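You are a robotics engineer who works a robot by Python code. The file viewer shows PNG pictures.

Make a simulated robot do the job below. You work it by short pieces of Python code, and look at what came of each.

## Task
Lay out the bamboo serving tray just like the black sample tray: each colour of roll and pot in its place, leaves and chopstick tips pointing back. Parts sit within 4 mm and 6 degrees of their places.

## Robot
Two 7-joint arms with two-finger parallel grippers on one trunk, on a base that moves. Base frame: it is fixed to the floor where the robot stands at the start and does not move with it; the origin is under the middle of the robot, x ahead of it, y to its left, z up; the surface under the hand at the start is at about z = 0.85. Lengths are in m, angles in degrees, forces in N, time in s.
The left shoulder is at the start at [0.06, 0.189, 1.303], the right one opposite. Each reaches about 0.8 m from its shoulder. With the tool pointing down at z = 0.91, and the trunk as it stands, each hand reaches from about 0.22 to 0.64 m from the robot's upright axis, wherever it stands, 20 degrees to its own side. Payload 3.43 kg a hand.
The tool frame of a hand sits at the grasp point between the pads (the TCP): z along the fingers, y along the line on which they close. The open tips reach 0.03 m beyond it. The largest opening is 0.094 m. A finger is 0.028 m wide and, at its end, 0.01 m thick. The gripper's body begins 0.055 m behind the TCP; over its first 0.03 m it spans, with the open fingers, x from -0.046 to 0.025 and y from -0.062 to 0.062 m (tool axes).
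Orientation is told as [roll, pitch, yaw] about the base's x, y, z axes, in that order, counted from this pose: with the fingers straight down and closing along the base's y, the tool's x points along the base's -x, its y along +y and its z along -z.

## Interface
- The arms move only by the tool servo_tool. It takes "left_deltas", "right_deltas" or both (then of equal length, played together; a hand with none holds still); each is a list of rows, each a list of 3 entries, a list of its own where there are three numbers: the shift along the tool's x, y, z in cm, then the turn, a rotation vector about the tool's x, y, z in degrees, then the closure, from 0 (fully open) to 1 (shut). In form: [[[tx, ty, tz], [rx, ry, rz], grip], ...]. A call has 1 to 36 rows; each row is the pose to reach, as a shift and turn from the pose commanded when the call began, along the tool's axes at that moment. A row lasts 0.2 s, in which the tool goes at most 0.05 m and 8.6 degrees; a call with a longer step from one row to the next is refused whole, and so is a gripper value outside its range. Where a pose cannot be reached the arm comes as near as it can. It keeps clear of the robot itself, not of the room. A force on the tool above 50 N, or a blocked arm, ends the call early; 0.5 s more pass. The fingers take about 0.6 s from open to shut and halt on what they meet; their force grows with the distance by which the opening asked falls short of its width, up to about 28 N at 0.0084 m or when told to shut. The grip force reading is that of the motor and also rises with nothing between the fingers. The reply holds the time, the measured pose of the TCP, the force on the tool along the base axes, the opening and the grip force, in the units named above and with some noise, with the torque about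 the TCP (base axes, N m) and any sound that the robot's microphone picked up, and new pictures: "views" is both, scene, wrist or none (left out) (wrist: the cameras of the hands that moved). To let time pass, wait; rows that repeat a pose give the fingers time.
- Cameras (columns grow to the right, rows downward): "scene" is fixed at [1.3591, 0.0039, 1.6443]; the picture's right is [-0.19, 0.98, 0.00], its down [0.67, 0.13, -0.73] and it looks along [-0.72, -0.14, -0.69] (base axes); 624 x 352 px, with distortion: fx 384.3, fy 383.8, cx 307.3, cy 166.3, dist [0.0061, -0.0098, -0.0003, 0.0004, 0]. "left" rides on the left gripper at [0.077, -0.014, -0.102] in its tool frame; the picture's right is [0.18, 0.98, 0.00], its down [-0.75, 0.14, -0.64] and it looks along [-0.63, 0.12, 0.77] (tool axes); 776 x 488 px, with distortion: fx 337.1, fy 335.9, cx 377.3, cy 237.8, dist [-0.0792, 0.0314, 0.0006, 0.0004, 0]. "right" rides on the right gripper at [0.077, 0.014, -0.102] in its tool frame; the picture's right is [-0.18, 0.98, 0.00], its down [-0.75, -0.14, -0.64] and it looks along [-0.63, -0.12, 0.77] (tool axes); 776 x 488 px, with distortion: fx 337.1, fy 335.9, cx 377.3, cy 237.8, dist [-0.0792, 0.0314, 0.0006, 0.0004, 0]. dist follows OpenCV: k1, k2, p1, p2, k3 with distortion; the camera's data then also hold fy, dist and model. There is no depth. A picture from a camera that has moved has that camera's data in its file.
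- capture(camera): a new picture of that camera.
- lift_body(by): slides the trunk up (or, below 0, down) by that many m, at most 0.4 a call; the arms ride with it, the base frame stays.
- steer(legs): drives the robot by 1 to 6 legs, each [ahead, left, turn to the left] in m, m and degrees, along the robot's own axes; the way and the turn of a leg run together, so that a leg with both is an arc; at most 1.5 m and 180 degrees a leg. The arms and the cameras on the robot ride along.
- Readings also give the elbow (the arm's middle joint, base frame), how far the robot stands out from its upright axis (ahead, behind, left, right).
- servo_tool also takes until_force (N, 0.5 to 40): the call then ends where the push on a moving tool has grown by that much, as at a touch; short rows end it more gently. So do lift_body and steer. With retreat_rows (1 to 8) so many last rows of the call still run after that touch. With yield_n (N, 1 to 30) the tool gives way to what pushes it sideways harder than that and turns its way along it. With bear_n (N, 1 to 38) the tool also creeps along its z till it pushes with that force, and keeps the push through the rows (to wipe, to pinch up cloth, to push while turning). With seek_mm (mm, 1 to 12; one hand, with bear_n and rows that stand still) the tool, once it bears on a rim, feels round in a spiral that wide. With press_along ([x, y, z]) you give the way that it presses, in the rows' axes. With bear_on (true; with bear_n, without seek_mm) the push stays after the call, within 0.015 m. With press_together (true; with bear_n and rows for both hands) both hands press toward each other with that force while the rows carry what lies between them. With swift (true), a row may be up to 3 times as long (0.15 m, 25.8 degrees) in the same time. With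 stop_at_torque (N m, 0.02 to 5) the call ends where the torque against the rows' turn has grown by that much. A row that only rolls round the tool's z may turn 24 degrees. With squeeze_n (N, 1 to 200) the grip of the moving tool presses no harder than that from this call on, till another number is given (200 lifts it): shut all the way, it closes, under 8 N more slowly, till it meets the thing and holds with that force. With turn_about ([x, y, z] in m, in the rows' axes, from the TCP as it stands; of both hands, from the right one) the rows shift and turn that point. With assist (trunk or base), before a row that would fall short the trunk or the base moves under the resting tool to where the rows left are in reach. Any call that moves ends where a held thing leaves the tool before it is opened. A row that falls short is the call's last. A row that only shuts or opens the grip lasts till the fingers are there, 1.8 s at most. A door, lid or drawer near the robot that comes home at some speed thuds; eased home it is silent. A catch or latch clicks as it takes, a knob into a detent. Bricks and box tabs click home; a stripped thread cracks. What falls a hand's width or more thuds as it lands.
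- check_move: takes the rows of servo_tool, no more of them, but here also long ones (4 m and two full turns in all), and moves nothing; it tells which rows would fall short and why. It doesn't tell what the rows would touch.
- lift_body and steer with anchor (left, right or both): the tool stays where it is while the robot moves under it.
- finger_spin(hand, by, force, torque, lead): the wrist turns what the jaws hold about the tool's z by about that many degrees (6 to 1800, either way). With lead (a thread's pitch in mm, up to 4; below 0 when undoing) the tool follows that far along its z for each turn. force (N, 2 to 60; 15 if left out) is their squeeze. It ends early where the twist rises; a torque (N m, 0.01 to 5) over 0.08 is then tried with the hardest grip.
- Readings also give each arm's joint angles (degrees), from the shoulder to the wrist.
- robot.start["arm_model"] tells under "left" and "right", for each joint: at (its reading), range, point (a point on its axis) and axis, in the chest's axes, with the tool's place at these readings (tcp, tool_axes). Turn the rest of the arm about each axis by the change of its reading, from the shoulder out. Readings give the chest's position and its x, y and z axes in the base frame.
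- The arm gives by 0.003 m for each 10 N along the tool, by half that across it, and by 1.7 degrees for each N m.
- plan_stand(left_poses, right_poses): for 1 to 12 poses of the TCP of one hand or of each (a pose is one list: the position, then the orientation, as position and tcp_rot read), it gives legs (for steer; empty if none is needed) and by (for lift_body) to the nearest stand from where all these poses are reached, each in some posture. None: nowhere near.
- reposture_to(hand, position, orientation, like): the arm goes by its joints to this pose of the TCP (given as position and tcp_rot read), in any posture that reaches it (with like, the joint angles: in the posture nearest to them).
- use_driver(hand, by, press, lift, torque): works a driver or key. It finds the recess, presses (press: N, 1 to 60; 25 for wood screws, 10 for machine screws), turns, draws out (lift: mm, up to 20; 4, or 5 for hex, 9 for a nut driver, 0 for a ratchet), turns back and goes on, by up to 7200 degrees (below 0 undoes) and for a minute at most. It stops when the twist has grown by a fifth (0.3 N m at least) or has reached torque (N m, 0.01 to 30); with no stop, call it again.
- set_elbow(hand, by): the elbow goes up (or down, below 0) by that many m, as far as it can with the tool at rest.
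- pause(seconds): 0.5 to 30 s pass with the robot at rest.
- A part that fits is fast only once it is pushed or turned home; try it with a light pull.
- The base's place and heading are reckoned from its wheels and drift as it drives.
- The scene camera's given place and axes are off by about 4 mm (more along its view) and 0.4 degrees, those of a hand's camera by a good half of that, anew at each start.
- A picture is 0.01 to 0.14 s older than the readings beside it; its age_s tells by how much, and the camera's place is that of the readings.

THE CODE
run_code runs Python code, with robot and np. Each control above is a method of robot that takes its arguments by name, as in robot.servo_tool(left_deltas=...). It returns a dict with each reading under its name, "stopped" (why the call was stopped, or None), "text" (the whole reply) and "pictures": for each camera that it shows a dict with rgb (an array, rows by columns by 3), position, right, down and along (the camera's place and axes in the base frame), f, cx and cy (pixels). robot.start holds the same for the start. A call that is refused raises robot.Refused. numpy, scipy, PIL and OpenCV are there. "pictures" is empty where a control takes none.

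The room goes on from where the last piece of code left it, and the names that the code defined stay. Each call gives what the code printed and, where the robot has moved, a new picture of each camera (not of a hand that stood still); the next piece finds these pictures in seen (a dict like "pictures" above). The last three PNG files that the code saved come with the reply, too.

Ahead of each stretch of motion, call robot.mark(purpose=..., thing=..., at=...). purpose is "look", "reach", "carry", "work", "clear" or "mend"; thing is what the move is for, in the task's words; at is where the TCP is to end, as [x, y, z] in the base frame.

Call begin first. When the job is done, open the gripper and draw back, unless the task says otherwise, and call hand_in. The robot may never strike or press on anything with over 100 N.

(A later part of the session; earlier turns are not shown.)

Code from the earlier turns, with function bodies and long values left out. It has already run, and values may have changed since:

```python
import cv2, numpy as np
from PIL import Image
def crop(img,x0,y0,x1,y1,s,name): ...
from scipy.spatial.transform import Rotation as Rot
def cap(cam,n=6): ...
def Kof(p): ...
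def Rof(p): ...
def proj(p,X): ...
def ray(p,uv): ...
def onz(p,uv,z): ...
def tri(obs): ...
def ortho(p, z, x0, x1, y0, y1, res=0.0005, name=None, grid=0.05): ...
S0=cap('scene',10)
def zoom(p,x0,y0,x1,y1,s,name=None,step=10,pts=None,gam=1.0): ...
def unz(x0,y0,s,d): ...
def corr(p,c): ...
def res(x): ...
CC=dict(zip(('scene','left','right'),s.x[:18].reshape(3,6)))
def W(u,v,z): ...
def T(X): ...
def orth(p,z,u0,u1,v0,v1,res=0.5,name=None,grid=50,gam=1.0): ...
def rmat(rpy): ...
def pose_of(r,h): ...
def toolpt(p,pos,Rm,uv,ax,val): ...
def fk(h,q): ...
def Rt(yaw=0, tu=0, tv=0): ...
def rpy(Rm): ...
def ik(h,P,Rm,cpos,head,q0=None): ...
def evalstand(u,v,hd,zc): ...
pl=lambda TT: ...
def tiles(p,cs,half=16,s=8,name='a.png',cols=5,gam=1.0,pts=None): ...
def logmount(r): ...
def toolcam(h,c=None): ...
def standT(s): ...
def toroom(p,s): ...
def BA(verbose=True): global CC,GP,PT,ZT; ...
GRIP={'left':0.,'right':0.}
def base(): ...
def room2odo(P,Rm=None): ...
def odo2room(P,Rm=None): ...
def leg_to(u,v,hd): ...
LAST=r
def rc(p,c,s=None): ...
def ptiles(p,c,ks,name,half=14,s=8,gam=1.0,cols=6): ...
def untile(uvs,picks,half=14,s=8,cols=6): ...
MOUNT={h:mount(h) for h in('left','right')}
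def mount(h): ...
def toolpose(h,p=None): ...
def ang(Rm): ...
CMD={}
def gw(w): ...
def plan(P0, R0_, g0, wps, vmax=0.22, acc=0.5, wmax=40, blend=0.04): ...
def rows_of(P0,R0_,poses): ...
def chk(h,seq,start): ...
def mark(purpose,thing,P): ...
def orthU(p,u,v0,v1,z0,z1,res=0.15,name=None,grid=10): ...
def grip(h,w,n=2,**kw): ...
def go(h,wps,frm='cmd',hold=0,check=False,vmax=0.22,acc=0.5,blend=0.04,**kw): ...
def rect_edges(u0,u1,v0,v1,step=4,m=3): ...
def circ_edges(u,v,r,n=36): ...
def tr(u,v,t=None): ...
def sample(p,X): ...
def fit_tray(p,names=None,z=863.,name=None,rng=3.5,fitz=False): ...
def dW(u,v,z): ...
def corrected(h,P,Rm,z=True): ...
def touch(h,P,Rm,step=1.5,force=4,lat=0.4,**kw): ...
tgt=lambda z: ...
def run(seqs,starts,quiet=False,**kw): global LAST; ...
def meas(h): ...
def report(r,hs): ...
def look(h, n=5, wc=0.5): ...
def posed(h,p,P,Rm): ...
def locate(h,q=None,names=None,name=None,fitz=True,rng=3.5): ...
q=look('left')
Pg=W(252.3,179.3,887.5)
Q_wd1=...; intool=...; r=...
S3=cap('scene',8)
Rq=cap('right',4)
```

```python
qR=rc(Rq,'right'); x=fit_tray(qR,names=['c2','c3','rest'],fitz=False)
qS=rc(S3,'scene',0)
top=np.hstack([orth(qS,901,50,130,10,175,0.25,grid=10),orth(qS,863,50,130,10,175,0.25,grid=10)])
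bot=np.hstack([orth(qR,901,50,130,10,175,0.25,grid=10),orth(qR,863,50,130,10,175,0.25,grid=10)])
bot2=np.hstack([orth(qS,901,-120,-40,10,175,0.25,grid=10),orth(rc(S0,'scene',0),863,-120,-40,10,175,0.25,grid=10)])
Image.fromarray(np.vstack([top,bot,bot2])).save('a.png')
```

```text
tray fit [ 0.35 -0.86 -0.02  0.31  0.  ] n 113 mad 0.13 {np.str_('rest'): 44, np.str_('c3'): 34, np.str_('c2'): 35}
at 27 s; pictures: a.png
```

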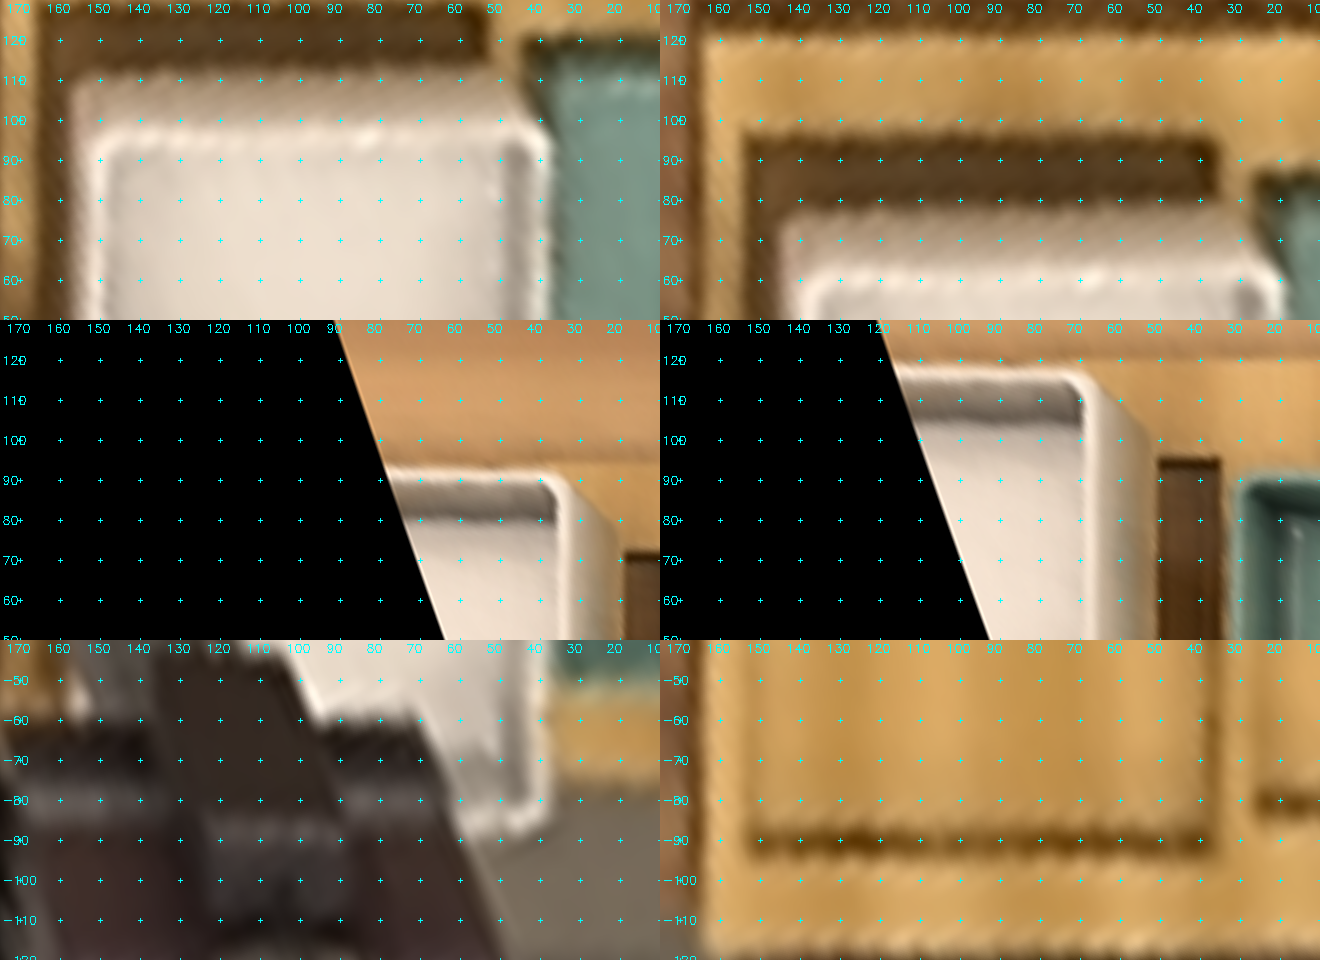

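```python
def lower(h,P,Rm,zfast,step=1.5,force=4,**kw):
    # one call: side shift and fast part first, then short rows till the touch
    P0,R0_=CMD[h]; rv=Rot.from_matrix(Rm@R0_.T).as_rotvec(); zs=[]; z=P0[2]*1e3; zf=zfast
    n1=int(np.ceil(max(z-zf,0)/4.8)); zs=list(np.linspace(z,zf,n1+1)[1:]) if n1 else []; z=zs[-1] if zs else z
    n2=max(1,int(np.ceil((z-P[2]*1e3)/step))); zs+=list(np.linspace(z,P[2]*1e3,n2+1)[1:]); seq=[]; nl=max(2,n1-1)
    for i,zz in enumerate(zs):
        f=min(1,(i+1)/nl); Q=P0+(P-P0)*f; Q[2]=zz*1e-3; seq.append((Q,Rot.from_rotvec(rv*f).as_matrix()@R0_,GRIP[h]))
    return run({h:seq},{h:CMD[h]},until_force=force,**kw)
r=lower('left',W(0.4,151.9,892),Rt(0),903,force=5)
q=look('left'); S4=cap('scene',8); Rq=cap('right',4); qR=rc(Rq,'right'); qS=rc(S4,'scene',0)
zoom(S4,300,120,410,215,12,'b.png'); zoom(Rq,560,0,776,170,5,'c.png')
```

```text
left cmd [  0.4 151.9 895.1] err [ 1.2  0.7 -0. ] ang [-0.3  0.  -0.2] F [0.5, -0.4, -0.7] M [-0.02, 0.09, 0.01] w 3.7 gf 28.0 q [-24.  47.  44.  98.  -1.  -9.  35.]
  stopped: stopped in row 12 (left hand): the force on the tool changed by as much as was asked; the  t 29.4 chest z 1.3027 []
at 29 s; pictures: scene, left, b.png, c.png
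```

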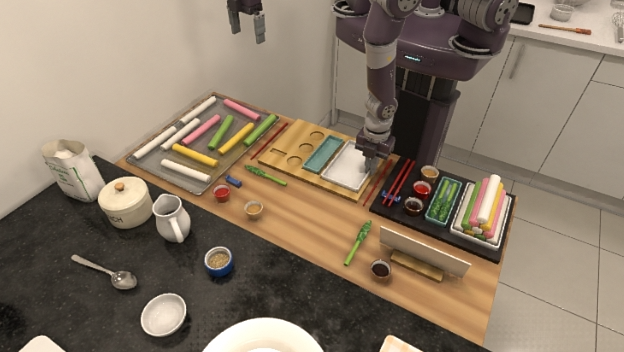

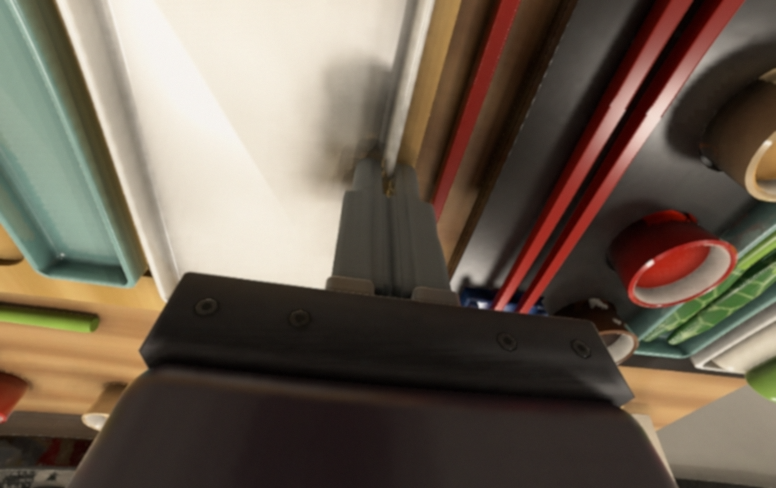

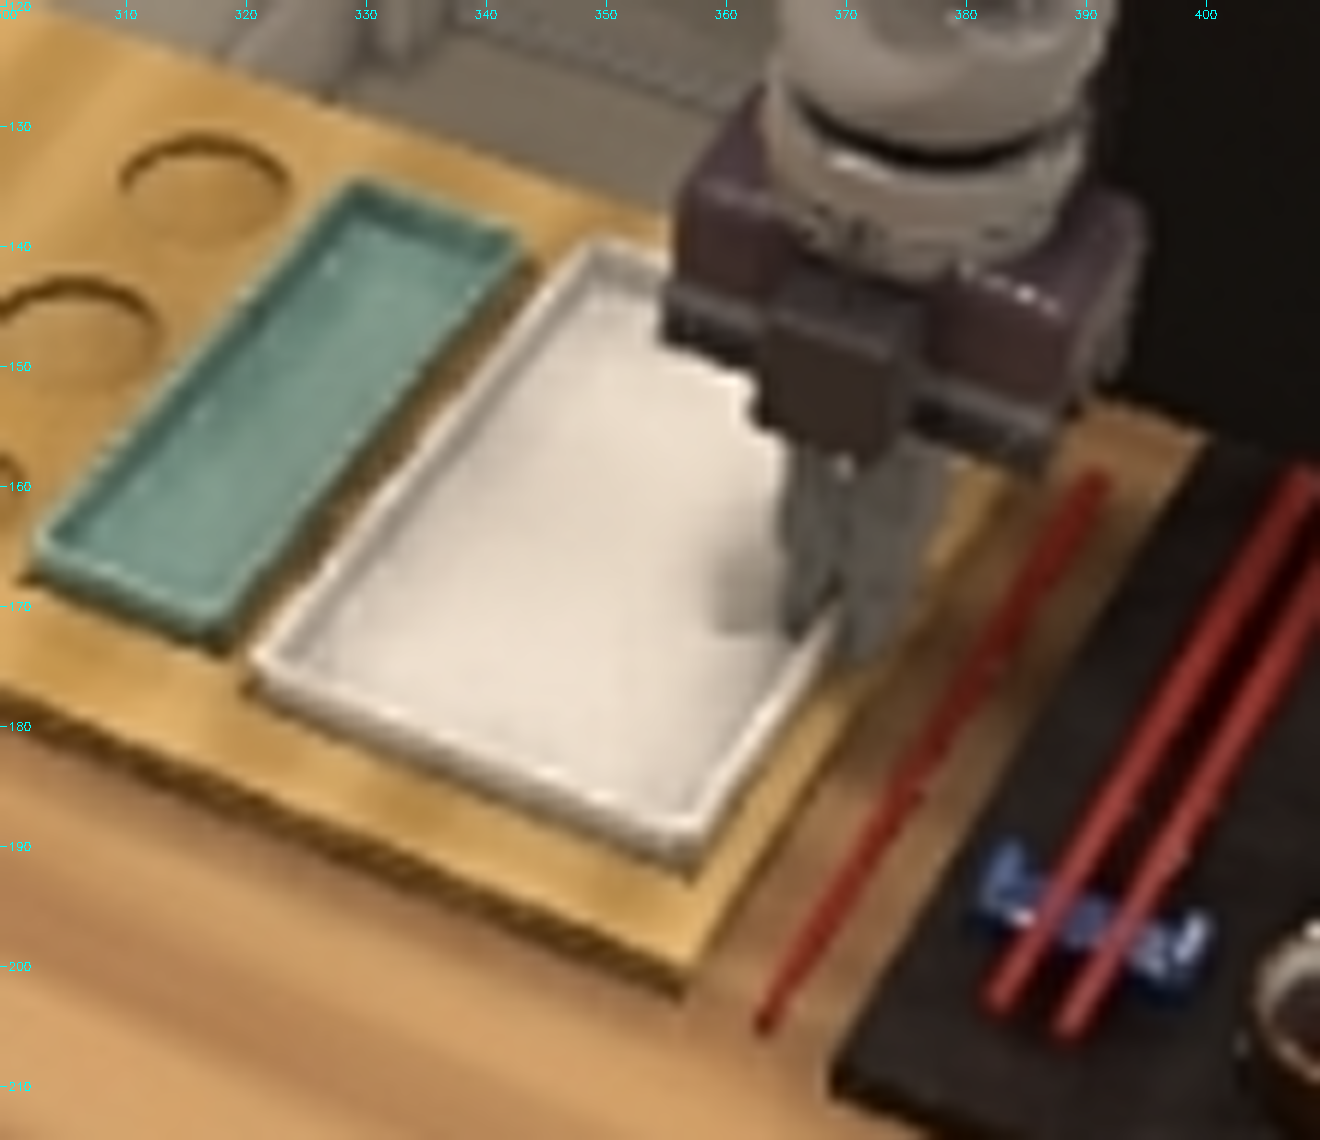

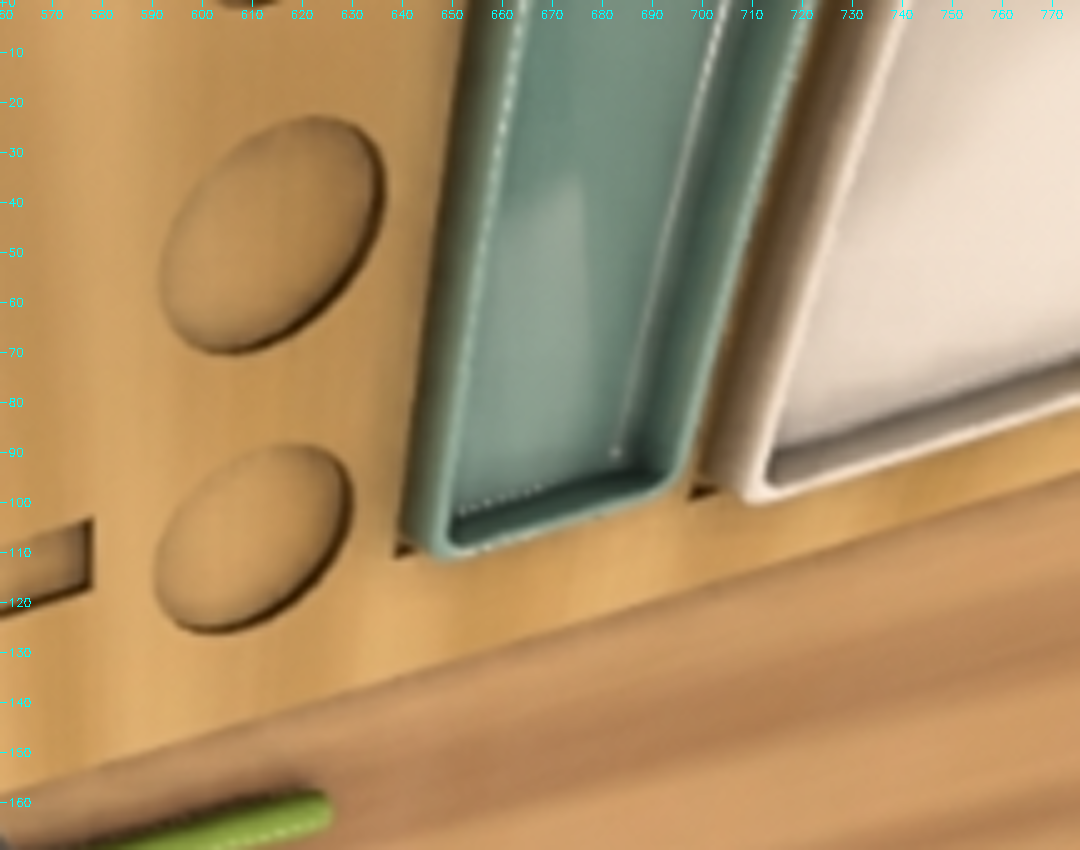

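```python
mark('clear','white dish',W(0.4,152,935))
r=grip('left',14,n=1)
Pg=W(289,223.5,883.8)
mark('reach','left leaf',Pg)
r=go('left',[(W(0.4,151.9,945),Rt(0),gw(14)),(W(289,223.5,945),Rt(0),gw(28)),(Pg+dW(0,0,12),Rt(0),gw(28),0.12),(Pg,Rt(0),gw(28),0.04)],blend=0.028)
q=look('left'); orth(q,857,200,340,170,280,0.15,'a.png',grid=10)
```

```text
left cmd [  0.4 151.9 895.1] err [-0.5  1.9  0.4] ang [-0.2  0.2  0. ] F [-0.2, 0.3, -0.6] M [0.01, -0.02, -0.03] w 13.8 gf 0.1 q [-24.  47.  44.  98.  -1.  -9.  35.]
  stopped:  t 30.0 chest z 1.3027 ['left_mean force: [0.06, 0.24, -0.66]', 'right_mean force: [0.13, -0.57, -0.22]']
left cmd [289.  223.5 883.8] err [0.  1.9 0.2] ang [-0.3  0.1  0.5] F [-0.3, 0.0, -0.5] M [-0.03, -0.02, -0.01] w 27.7 gf 0.1 q [ 1. 83. 12. 43. -1. 41.  9.]
  stopped:  t 33.2 chest z 1.3029 []
at 33 s; pictures: scene, left, a.png
```

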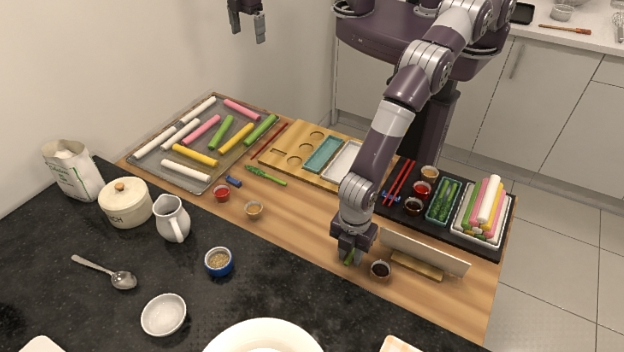

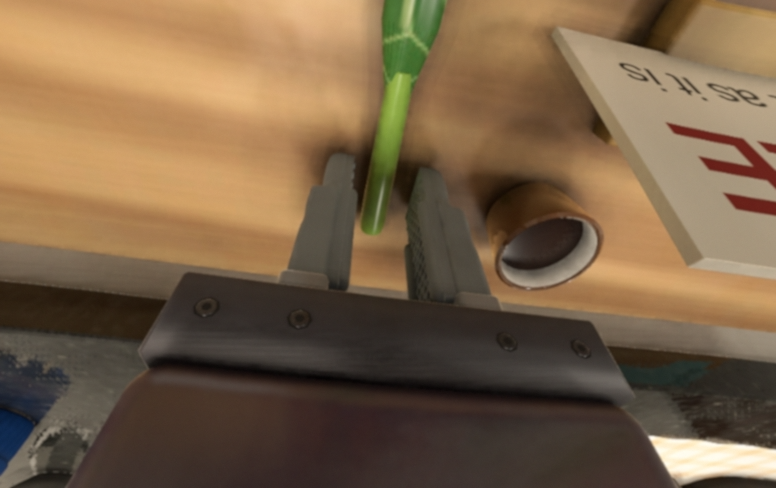

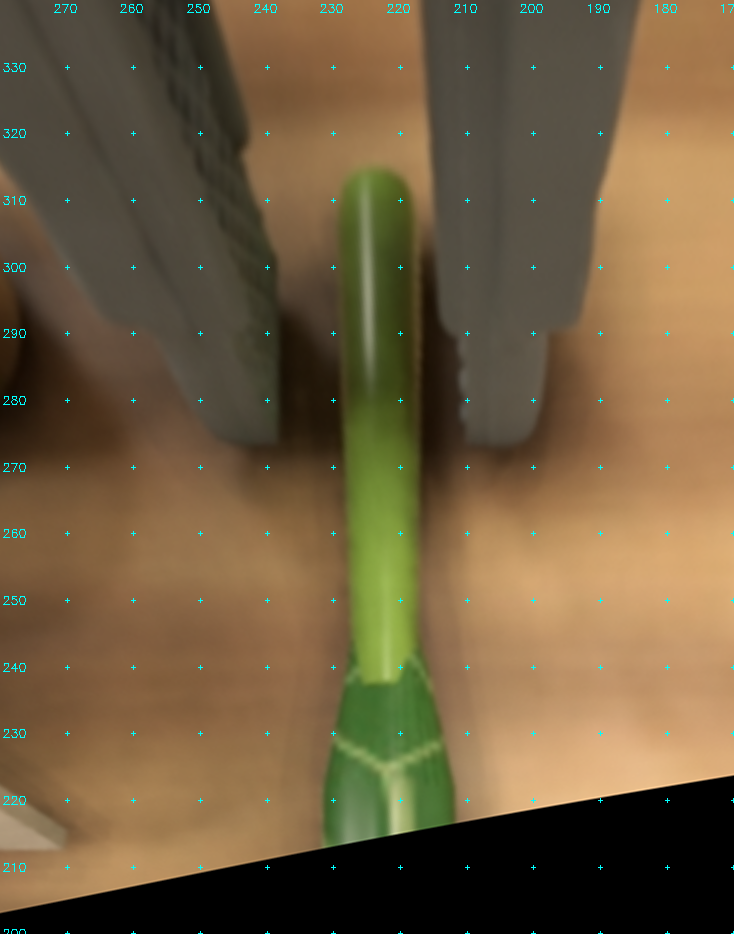

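```python
def tcp_for(X,Rm,pt): return X-Rm@(np.array(pt,float)*1e-3)
r=run({'left':[(Pg+dW(0,-0.8,0),Rt(0.5),1.)]},{'left':CMD['left']},squeeze_n=8)
if 0.007<r['left_gripper_width']<0.014:
    Rp=Rt(-180,tv=5.5); Pp=tcp_for(W(1.5-51.8,9.0,880.8),Rp,(0,0,26.5))
    mark('carry','left leaf',Pp)
    Pc=CMD['left'][0]
    r=go('left',[(Pc+dW(0,0,70),Rt(0.5),1.),(W(120,115,965),Rt(-90),1.),(Pp+dW(0,0,50),Rp,1.),(Pp+dW(0,0,18),Rp,1.,0.08)],blend=0.03)
    q=look('left'); locate('left',q,names=['c1','c2','c3','rest'],name='b.png')
    Image.fromarray(np.hstack([intool(q,26.5,x=(-60,100),y=(-60,60),res=0.2,grid=10),orth(q,875.5,-120,40,-60,60,0.2,grid=10)])).save('a.png')
```

```text
left cmd [289.  222.7 883.8] err [1.1 1.3 0.1] ang [0.5 0.1 0.3] F [0.6, -0.9, 0.0] M [-0.04, 0.0, 0.0] w 14.6 gf 5.1 q [ 1. 84. 12. 43. -0. 41. 10.]
  stopped:  t 34.4 chest z 1.3029 []
at 34 s; pictures: scene, left
```

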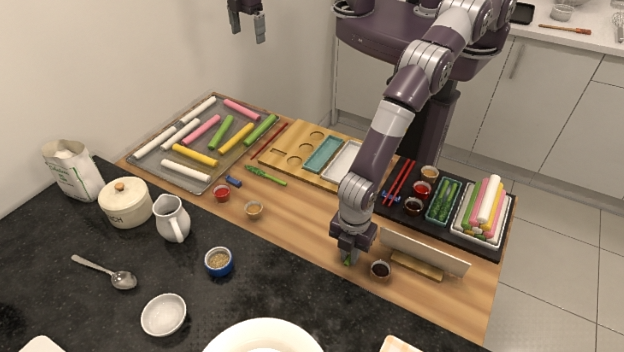

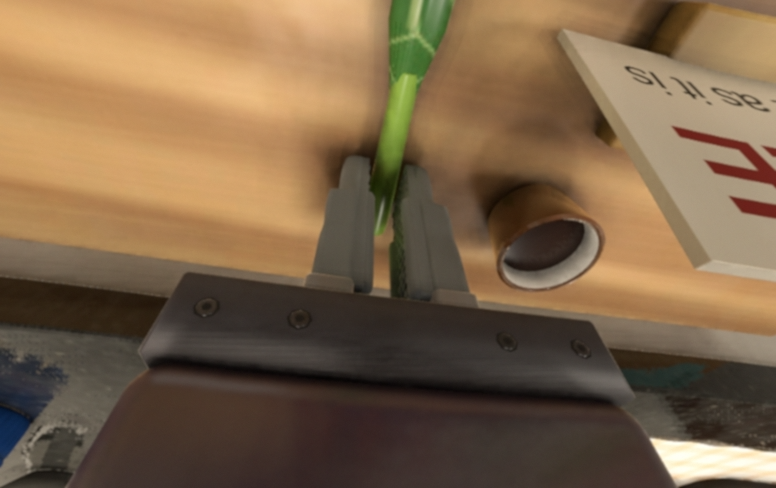

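```python
r=grip('left',None,n=2,squeeze_n=8)
if 0.007<r['left_gripper_width']<0.0135:
    Rp=Rt(-180,tv=5.5); Pp=tcp_for(W(1.5-51.8,9.0,880.8),Rp,(0,0,26.5))
    mark('carry','left leaf',Pp)
    Pc=CMD['left'][0]
    r=go('left',[(Pc+dW(0,0,70),Rt(0.5),1.),(W(120,115,965),Rt(-90),1.),(Pp+dW(0,0,50),Rp,1.),(Pp+dW(0,0,18),Rp,1.,0.08)],blend=0.03)
    q=look('left'); locate('left',q,names=['c1','c2','c3','rest'],name='b.png')
    Image.fromarray(np.hstack([intool(q,26.5,x=(-60,100),y=(-60,60),res=0.2,grid=10),orth(q,875.5,-120,40,-60,60,0.2,grid=10)])).save('a.png')
```

```text
left cmd [289.  222.7 883.8] err [0.4 1.2 0.7] ang [0.6 0.  0.3] F [0.9, 0.3, 0.2] M [-0.02, -0.01, -0.02] w 14.5 gf 5.1 q [ 1. 83. 12. 43. -0. 41. 10.]
  stopped:  t 34.9 chest z 1.3029 ['left_mean force: [-0.11, 0.06, -0.15]', 'right_mean force: [0.27, 0.42, -0.28]']
at 35 s; pictures: scene
```

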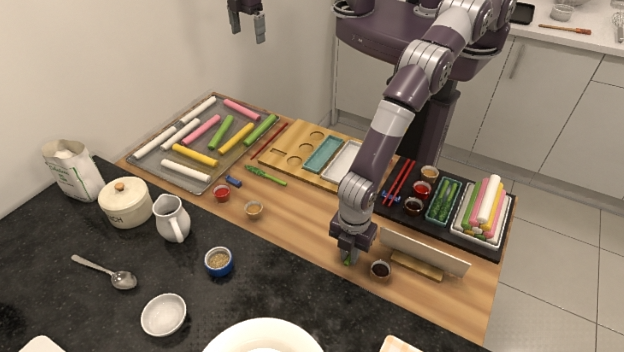

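```python
q=look('left',8)
Image.fromarray(np.hstack([intool(q,26.5,x=(-40,80),y=(-35,35),res=0.12,grid=10)])).save('a.png')
zoom(q,320,110,460,260,7,'b.png',gam=0.6)
```

```text
at 35 s; pictures: a.png, b.png
```

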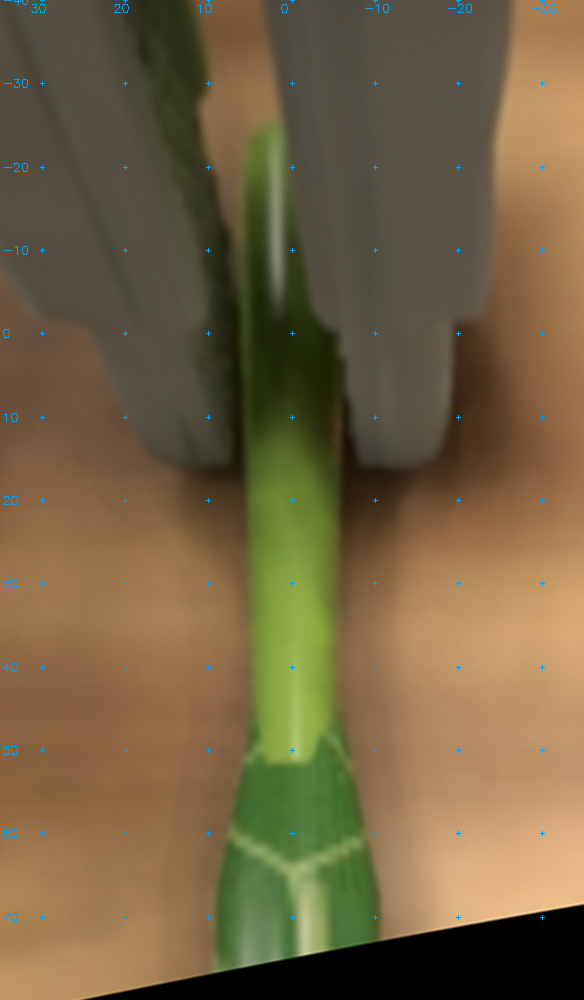

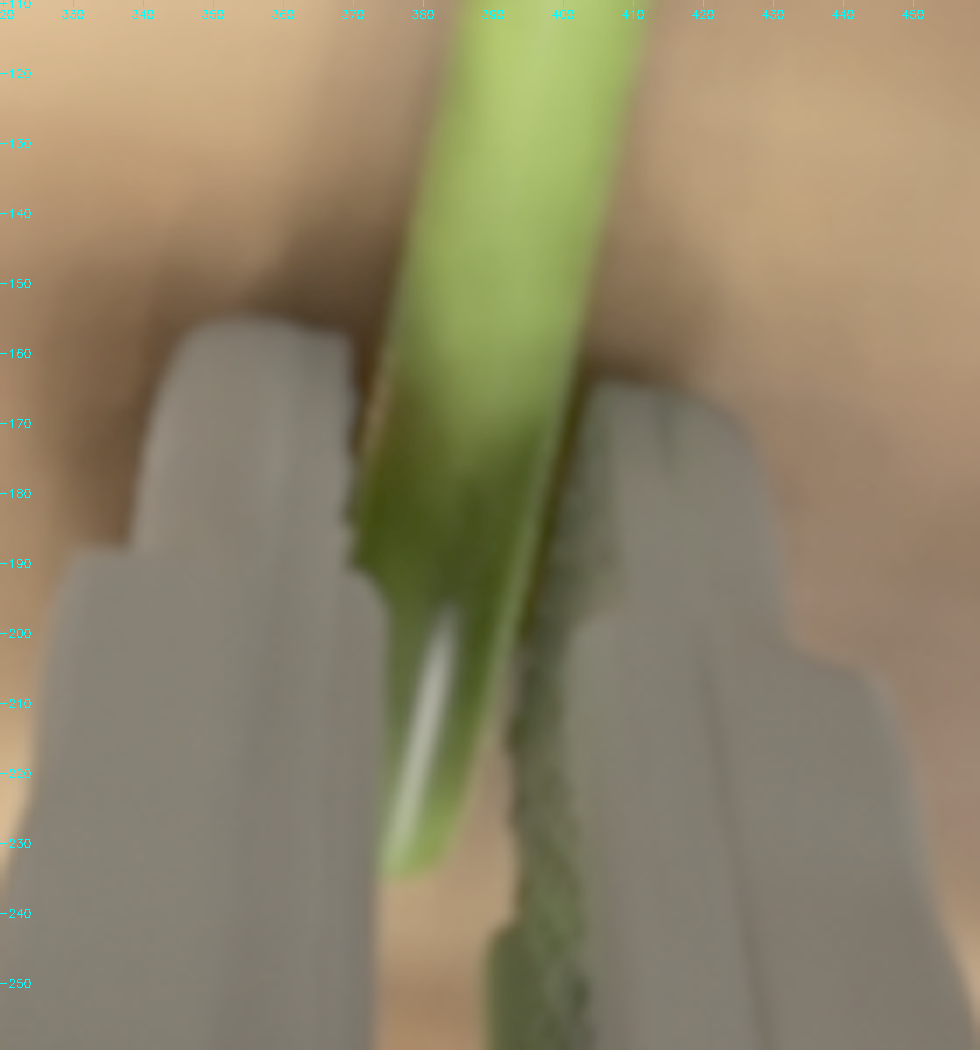

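```python
Rp=Rt(-180,tv=5.5); Pp=tcp_for(W(1.5-51.2,9.0,880.8),Rp,(0,0,26.5))
mark('carry','left leaf',Pp)
Pc=CMD['left'][0]
r=go('left',[(Pc+dW(0,0,70),Rt(0.5),1.),(W(120,115,965),Rt(-90),1.),(Pp+dW(0,0,50),Rp,1.),(Pp+dW(0,0,18),Rp,1.,0.08)],blend=0.03)
q=look('left'); locate('left',q,names=['c1','c2','c3','rest'],name='b.png')
Image.fromarray(np.hstack([intool(q,26.5,x=(-60,100),y=(-60,60),res=0.2,grid=10),orth(q,875.5,-120,40,-60,60,0.2,grid=10)])).save('a.png')
```

```text
left cmd [-47.2   9.  925.2] err [-0.8  0.6  0.7] ang [179.9   5.6   0.1] F [0.3, -0.8, -1.2] M [0.0, 0.01, 0.0] w 14.5 gf 5.3 q [ -47.   42.   46.   80.   18.   15. -142.]
  stopped:  t 41.0 chest z 1.3018 []
tray fit [ 1.81  0.86 -0.    0.37 -0.42] n 72 mad 0.08 {np.str_('c1'): 36, np.str_('c2'): 36}
  tool in tray [-49.37   8.42 925.92] [179.96   5.53   0.06]  cmd-rel [ 2.21  0.58 -0.74] 0.04
at 41 s; pictures: scene, left, b.png, a.png
```

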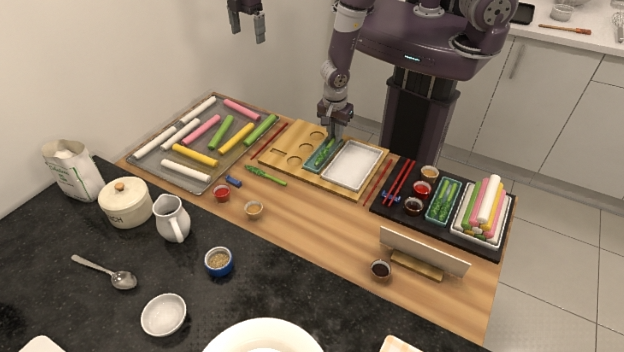

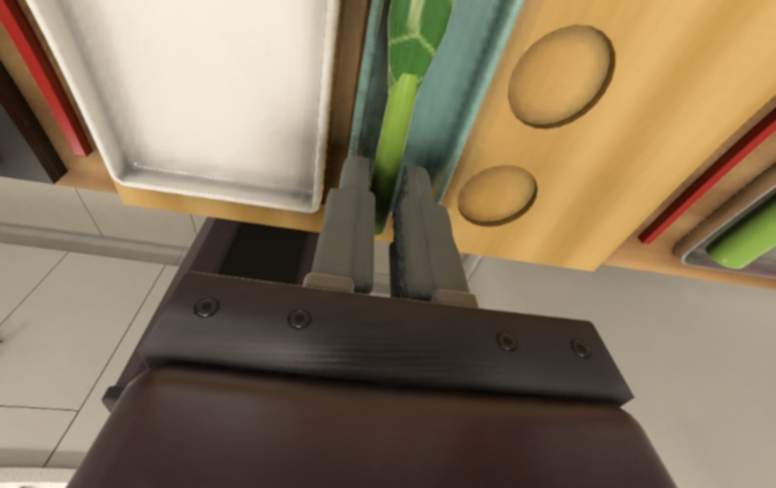

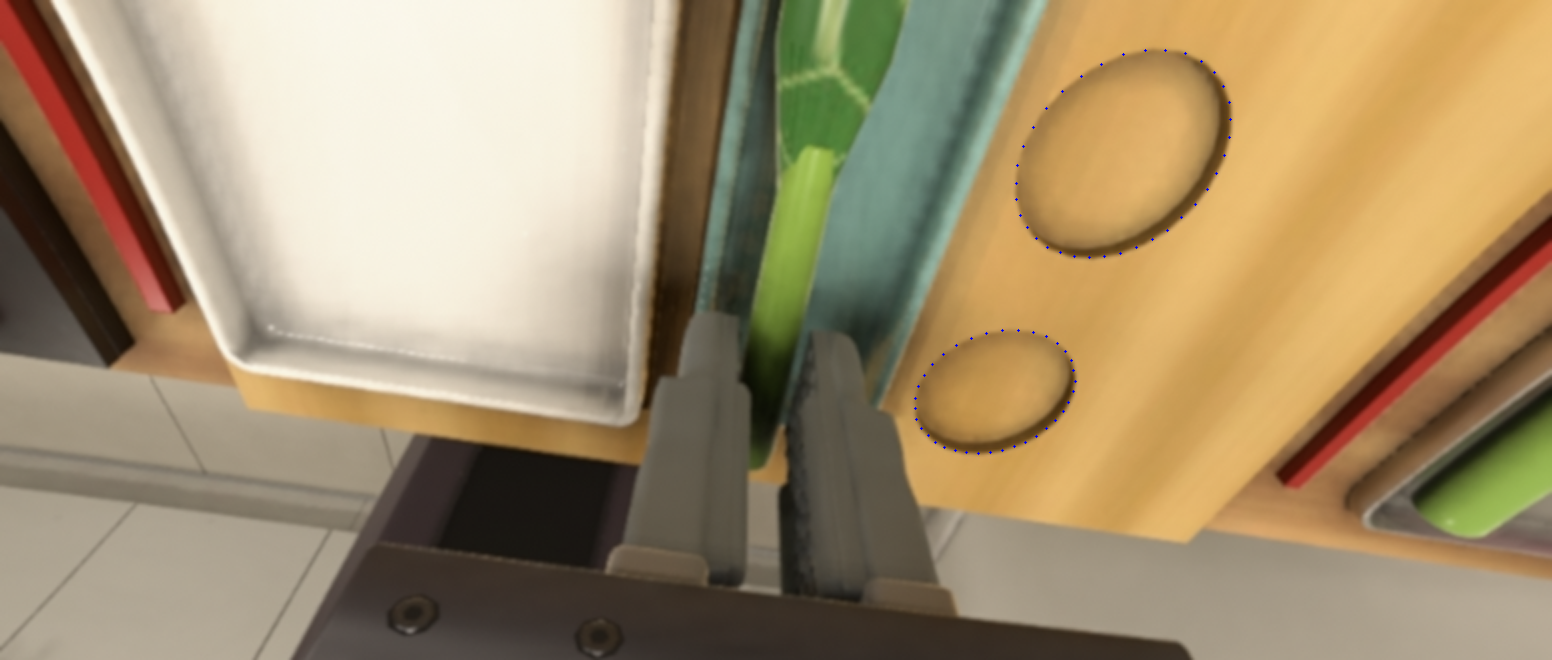

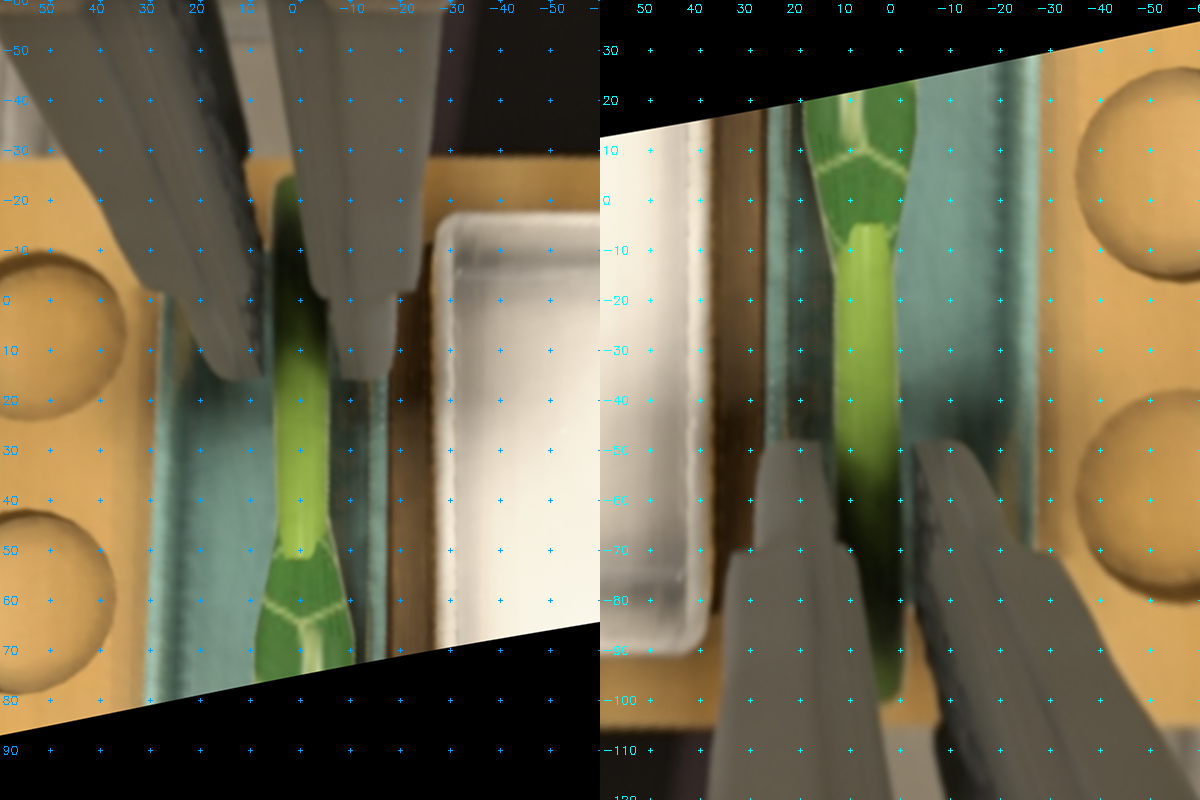

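```python
P=CMD['left'][0]+dW(1.2,1.0,-18.9); Rp=Rt(-180.4,tv=5.5)
r=go('left',[(P+dW(0,0,8),Rp,1.),(P,Rp,1.,0.025)],vmax=0.06,acc=0.2)
mark('clear','left leaf',P+dW(0,0,50))
r=grip('left',21,n=1)
q=look('left'); Qleaf1=q; orth(q,869,-120,40,-60,60,0.2,'a.png',grid=10)
qS=rc(S0,'scene',0)
pots=dict(brown=unz(360,215,9,dict(c=(186,484)))['c'],tan=unz(240,110,8,dict(c=(110,782)))['c'],red=unz(0,70,5,dict(c=(1107,605)))['c'])
for k in pots: print(k,T(onz(qS,pots[k],0.879)).round(1))
pb=T(onz(qS,pots['brown'],0.879))[0]
mark('reach','brown pot',W(pb[0],pb[1],895))
r=go('left',[(P+dW(0,0,65),Rp,gw(21)),(W(200,190,1000),Rt(-115),gw(55)),(W(pb[0],pb[1]+1,1000),Rt(-90),gw(62)),(W(pb[0],pb[1]+1,945),Rt(-90),gw(62))],blend=0.035)
q=look('left'); orth(q,879,255,345,255,345,0.12,'b.png',grid=10)
```

```text
left cmd [-46.   10.  906.3] err [-0.9  0.5  1.6] ang [179.4   5.7   0.3] F [-1.0, 0.5, 2.3] M [0.03, -0.01, 0.03] w 14.5 gf 5.7 q [ -46.   46.   47.   77.   19.   14. -143.]
  stopped:  t 42.1 chest z 1.3018 []
left cmd [-46.   10.  906.3] err [-0.8 -0.1  1.3] ang [179.4   5.6   0.4] F [-0.1, -0.9, 2.1] M [0.03, -0.02, -0.01] w 21.4 gf 0.1 q [ -46.   46.   47.   77.   19.   14. -143.]
  stopped:  t 42.7 chest z 1.3018 ['left_mean force: [-0.4, -0.11, 2.09]', 'right_mean force: [-0.18, -0.04, -0.01]']
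brown [[295.6 301.  879. ]]
tan [[291.4 -54.1 879. ]]
red [[ 286.7 -165.4  879. ]]
left cmd [295.6 302.  945. ] err [1.4 1.9 1.4] ang [-90.3   0.3   0.2] F [-0.2, -0.9, 0.1] M [0.04, -0.01, 0.03] w 61.3 gf 0.0 q [ 10.  70.  19.  48.  -0.  43. -90.]
  stopped:  t 46.6 chest z 1.3018 []
at 47 s; pictures: scene, left, a.png, b.png
```

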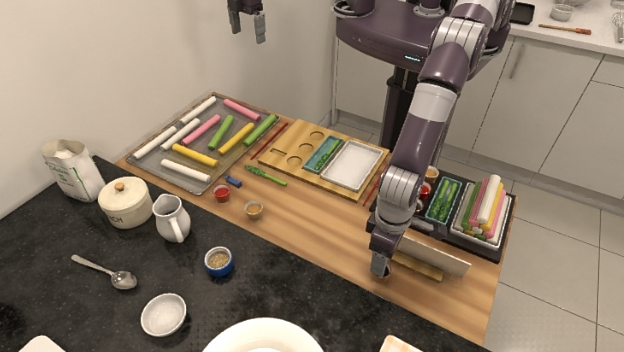

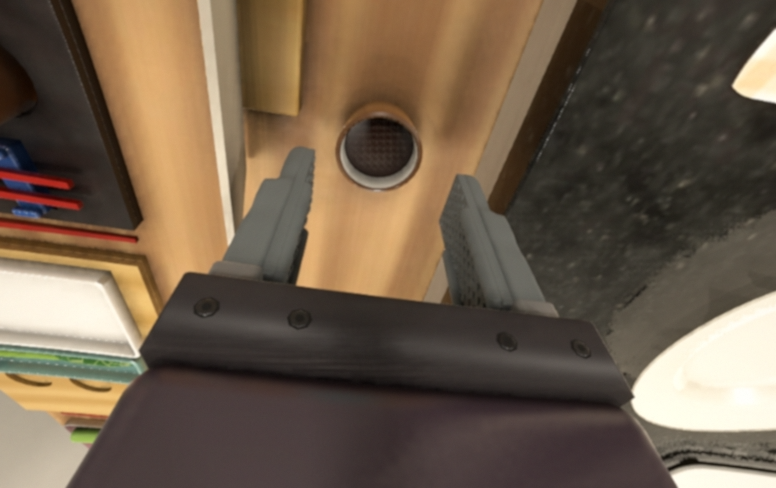

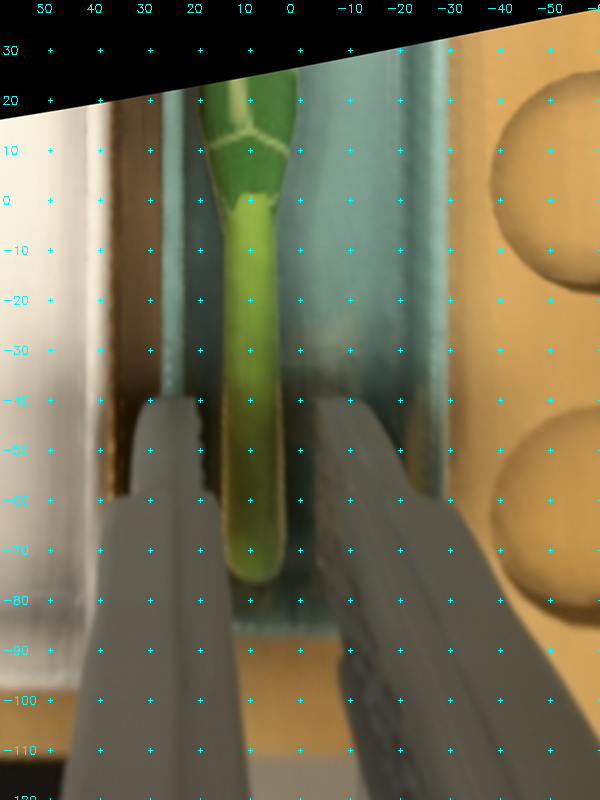

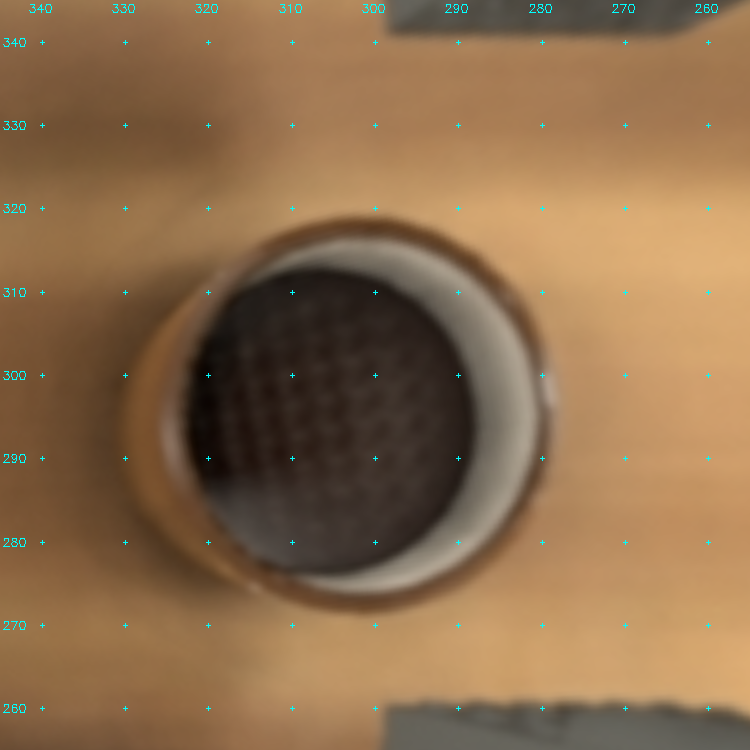

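```python
Pg=W(294.7,301.1,894); Rg=Rt(-90)
r=go('left',[(Pg+dW(0,0,15),Rg,gw(60)),(Pg,Rg,gw(58),0.06)],vmax=0.12)
r=grip('left',None,n=1,squeeze_n=12); Qp0=look('left')
if 0.040<r['left_gripper_width']<0.050:
    Pp=W(70+1.5,-64.6+0.3,902)
    mark('carry','brown pot',Pp)
    r=go('left',[(Pg+dW(0,0,55),Rg,1.),(W(290,215,949),Rg,1.),(Pp+dW(0,0,47),Rg,1.),(Pp+dW(0,0,18),Rg,1.,0.06)],vmax=0.18,acc=0.25,blend=0.028)
    q=look('left'); locate('left',q,names=['c1','c2','rest'],name='b.png')
    Image.fromarray(np.hstack([intool(Qp0,16,x=(-45,45),y=(-45,45),res=0.15,grid=10),intool(q,16,x=(-45,45),y=(-45,45),res=0.15,grid=10)])).save('a.png')
```

```text
left cmd [294.7 301.1 894. ] err [0.1 2.7 0.9] ang [-90.    0.2   0. ] F [0.2, -0.2, 1.4] M [0.01, 0.01, -0.01] w 58.2 gf 0.1 q [ 10.  79.  17.  42.   0.  42. -90.]
  stopped:  t 48.3 chest z 1.3018 []
left cmd [294.7 301.1 894. ] err [-0.5  1.1  1.2] ang [-89.8  -0.2   0.3] F [1.0, 0.0, 0.2] M [0.01, 0.06, 0.0] w 46.2 gf 10.3 q [ 10.  79.  18.  42.  -0.  41. -89.]
  stopped:  t 49.3 chest z 1.3018 ['left_mean force: [0.36, -0.16, 0.27]', 'right_mean force: [-0.05, -0.16, -0.21]']
left cmd [ 71.5 -64.3 920. ] err [-0.8  0.7  0.2] ang [-89.8  -0.2   0.4] F [-0.2, -0.9, 0.0] M [0.0, 0.0, -0.01] w 46.2 gf 10.6 q [-42.  63.  28.  58.  -1.  31. -38.]
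  stopped:  t 54.3 chest z 1.3007 []
tray fit [ 1.75  1.16 -0.01  0.4   0.03] n 85 mad 0.07 {np.str_('c1'): 36, np.str_('c2'): 24, np.str_('rest'): 25}
  tool in tray [ 69.36 -65.12 920.06] [-89.91  -0.08   0.18]  cmd-rel [ 2.14  0.82 -0.06] -0.09
at 54 s; pictures: scene, left, b.png, a.png
```

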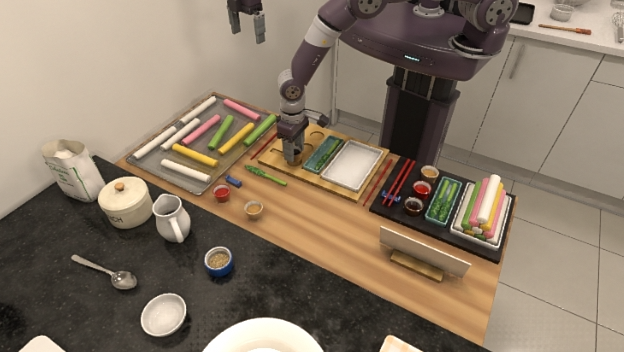

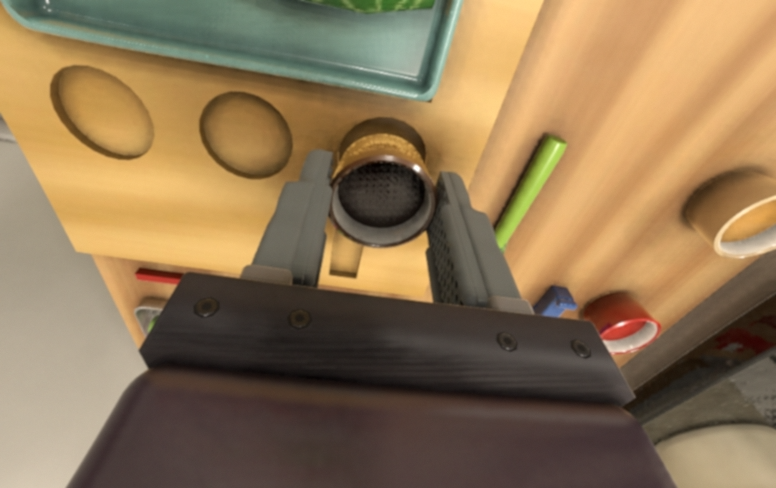

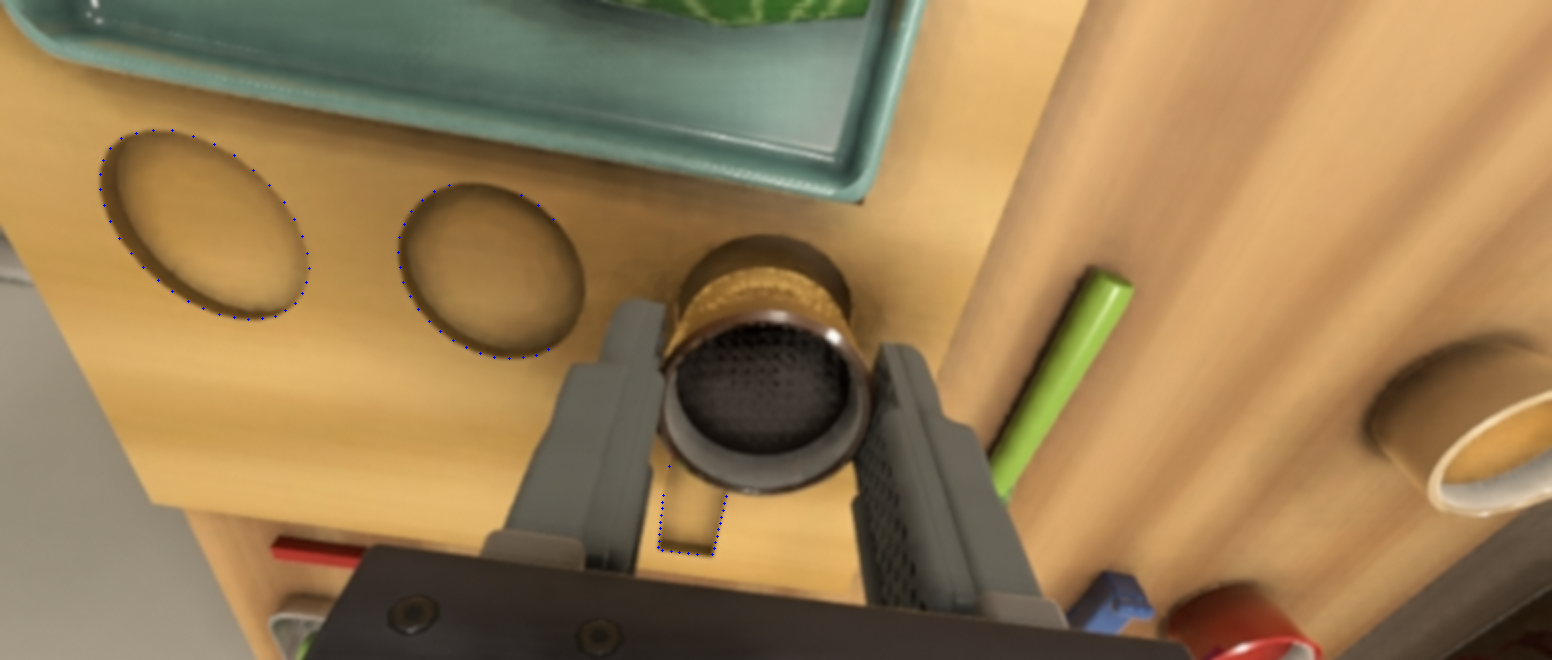

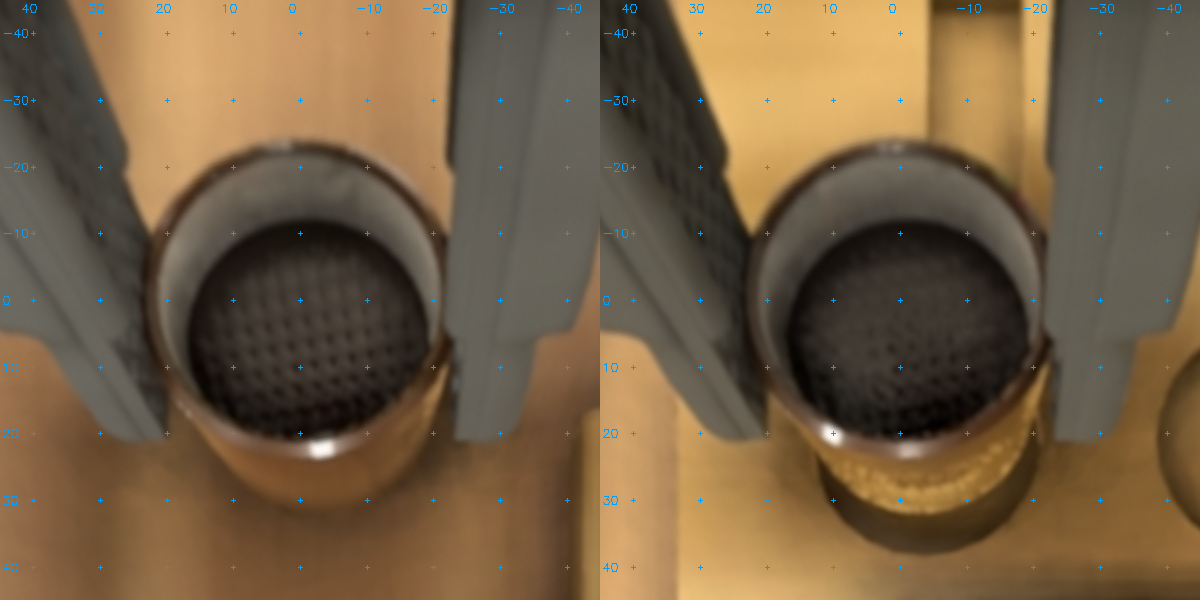

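```python
P=CMD['left'][0]+dW(0.65,0.5,0); P[2]=0.899
r=lower('left',P,Rg,908,force=3.5)
z=T(CMD['left'][0])[2]; print(z)
if r['stopped'] and z<904:
    mark('clear','brown pot',W(40,240,1030))
    r=grip('left',58,n=1)
    P=CMD['left'][0]
    r=go('left',[(P+dW(0,0,70),Rg,gw(58)),(W(40,240,1030),Rt(-20),gw(22))],blend=0.035)
    q=look('left'); Qa=q
    orth(q,879,-130,140,-130,200,0.3,'a.png',grid=20)
    zoom(cap('scene',6),270,115,400,215,10,'b.png')
```

```text
left cmd [ 72.2 -63.8 903. ] err [-0.7  0.9 -0. ] ang [-89.8  -0.2   0.4] F [0.4, -0.2, -0.8] M [0.0, 0.01, -0.01] w 46.2 gf 10.2 q [-42.  66.  27.  56.  -1.  31. -38.]
  stopped: stopped in row 9 (left hand): the force on the tool changed by as much as was asked; the c t 56.7 chest z 1.3006 []
903.0324977269009
left cmd [ 72.2 -63.8 903. ] err [-0.5  1.3 -0.2] ang [-89.8  -0.2   0.4] F [-0.2, -0.6, 0.4] M [0.0, -0.02, -0.02] w 58.1 gf 0.1 q [-41.  66.  28.  56.  -1.  31. -38.]
  stopped:  t 57.2 chest z 1.3007 ['left_mean force: [-0.17, -0.09, -0.1]', 'right_mean force: [0.2, 0.05, 0.17]']
left cmd [  40.  240. 1030.] err [-1.1  1.3  0.3] ang [-20.    0.2  -0. ] F [-0.5, -0.6, 0.5] M [0.0, -0.01, -0.03] w 22.8 gf 0.0 q [ -4.  14.  48. 109.   0.   8.  -7.]
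  stopped:  t 60.3 chest z 1.3024 []
at 60 s; pictures: scene, left, a.png, b.png
```

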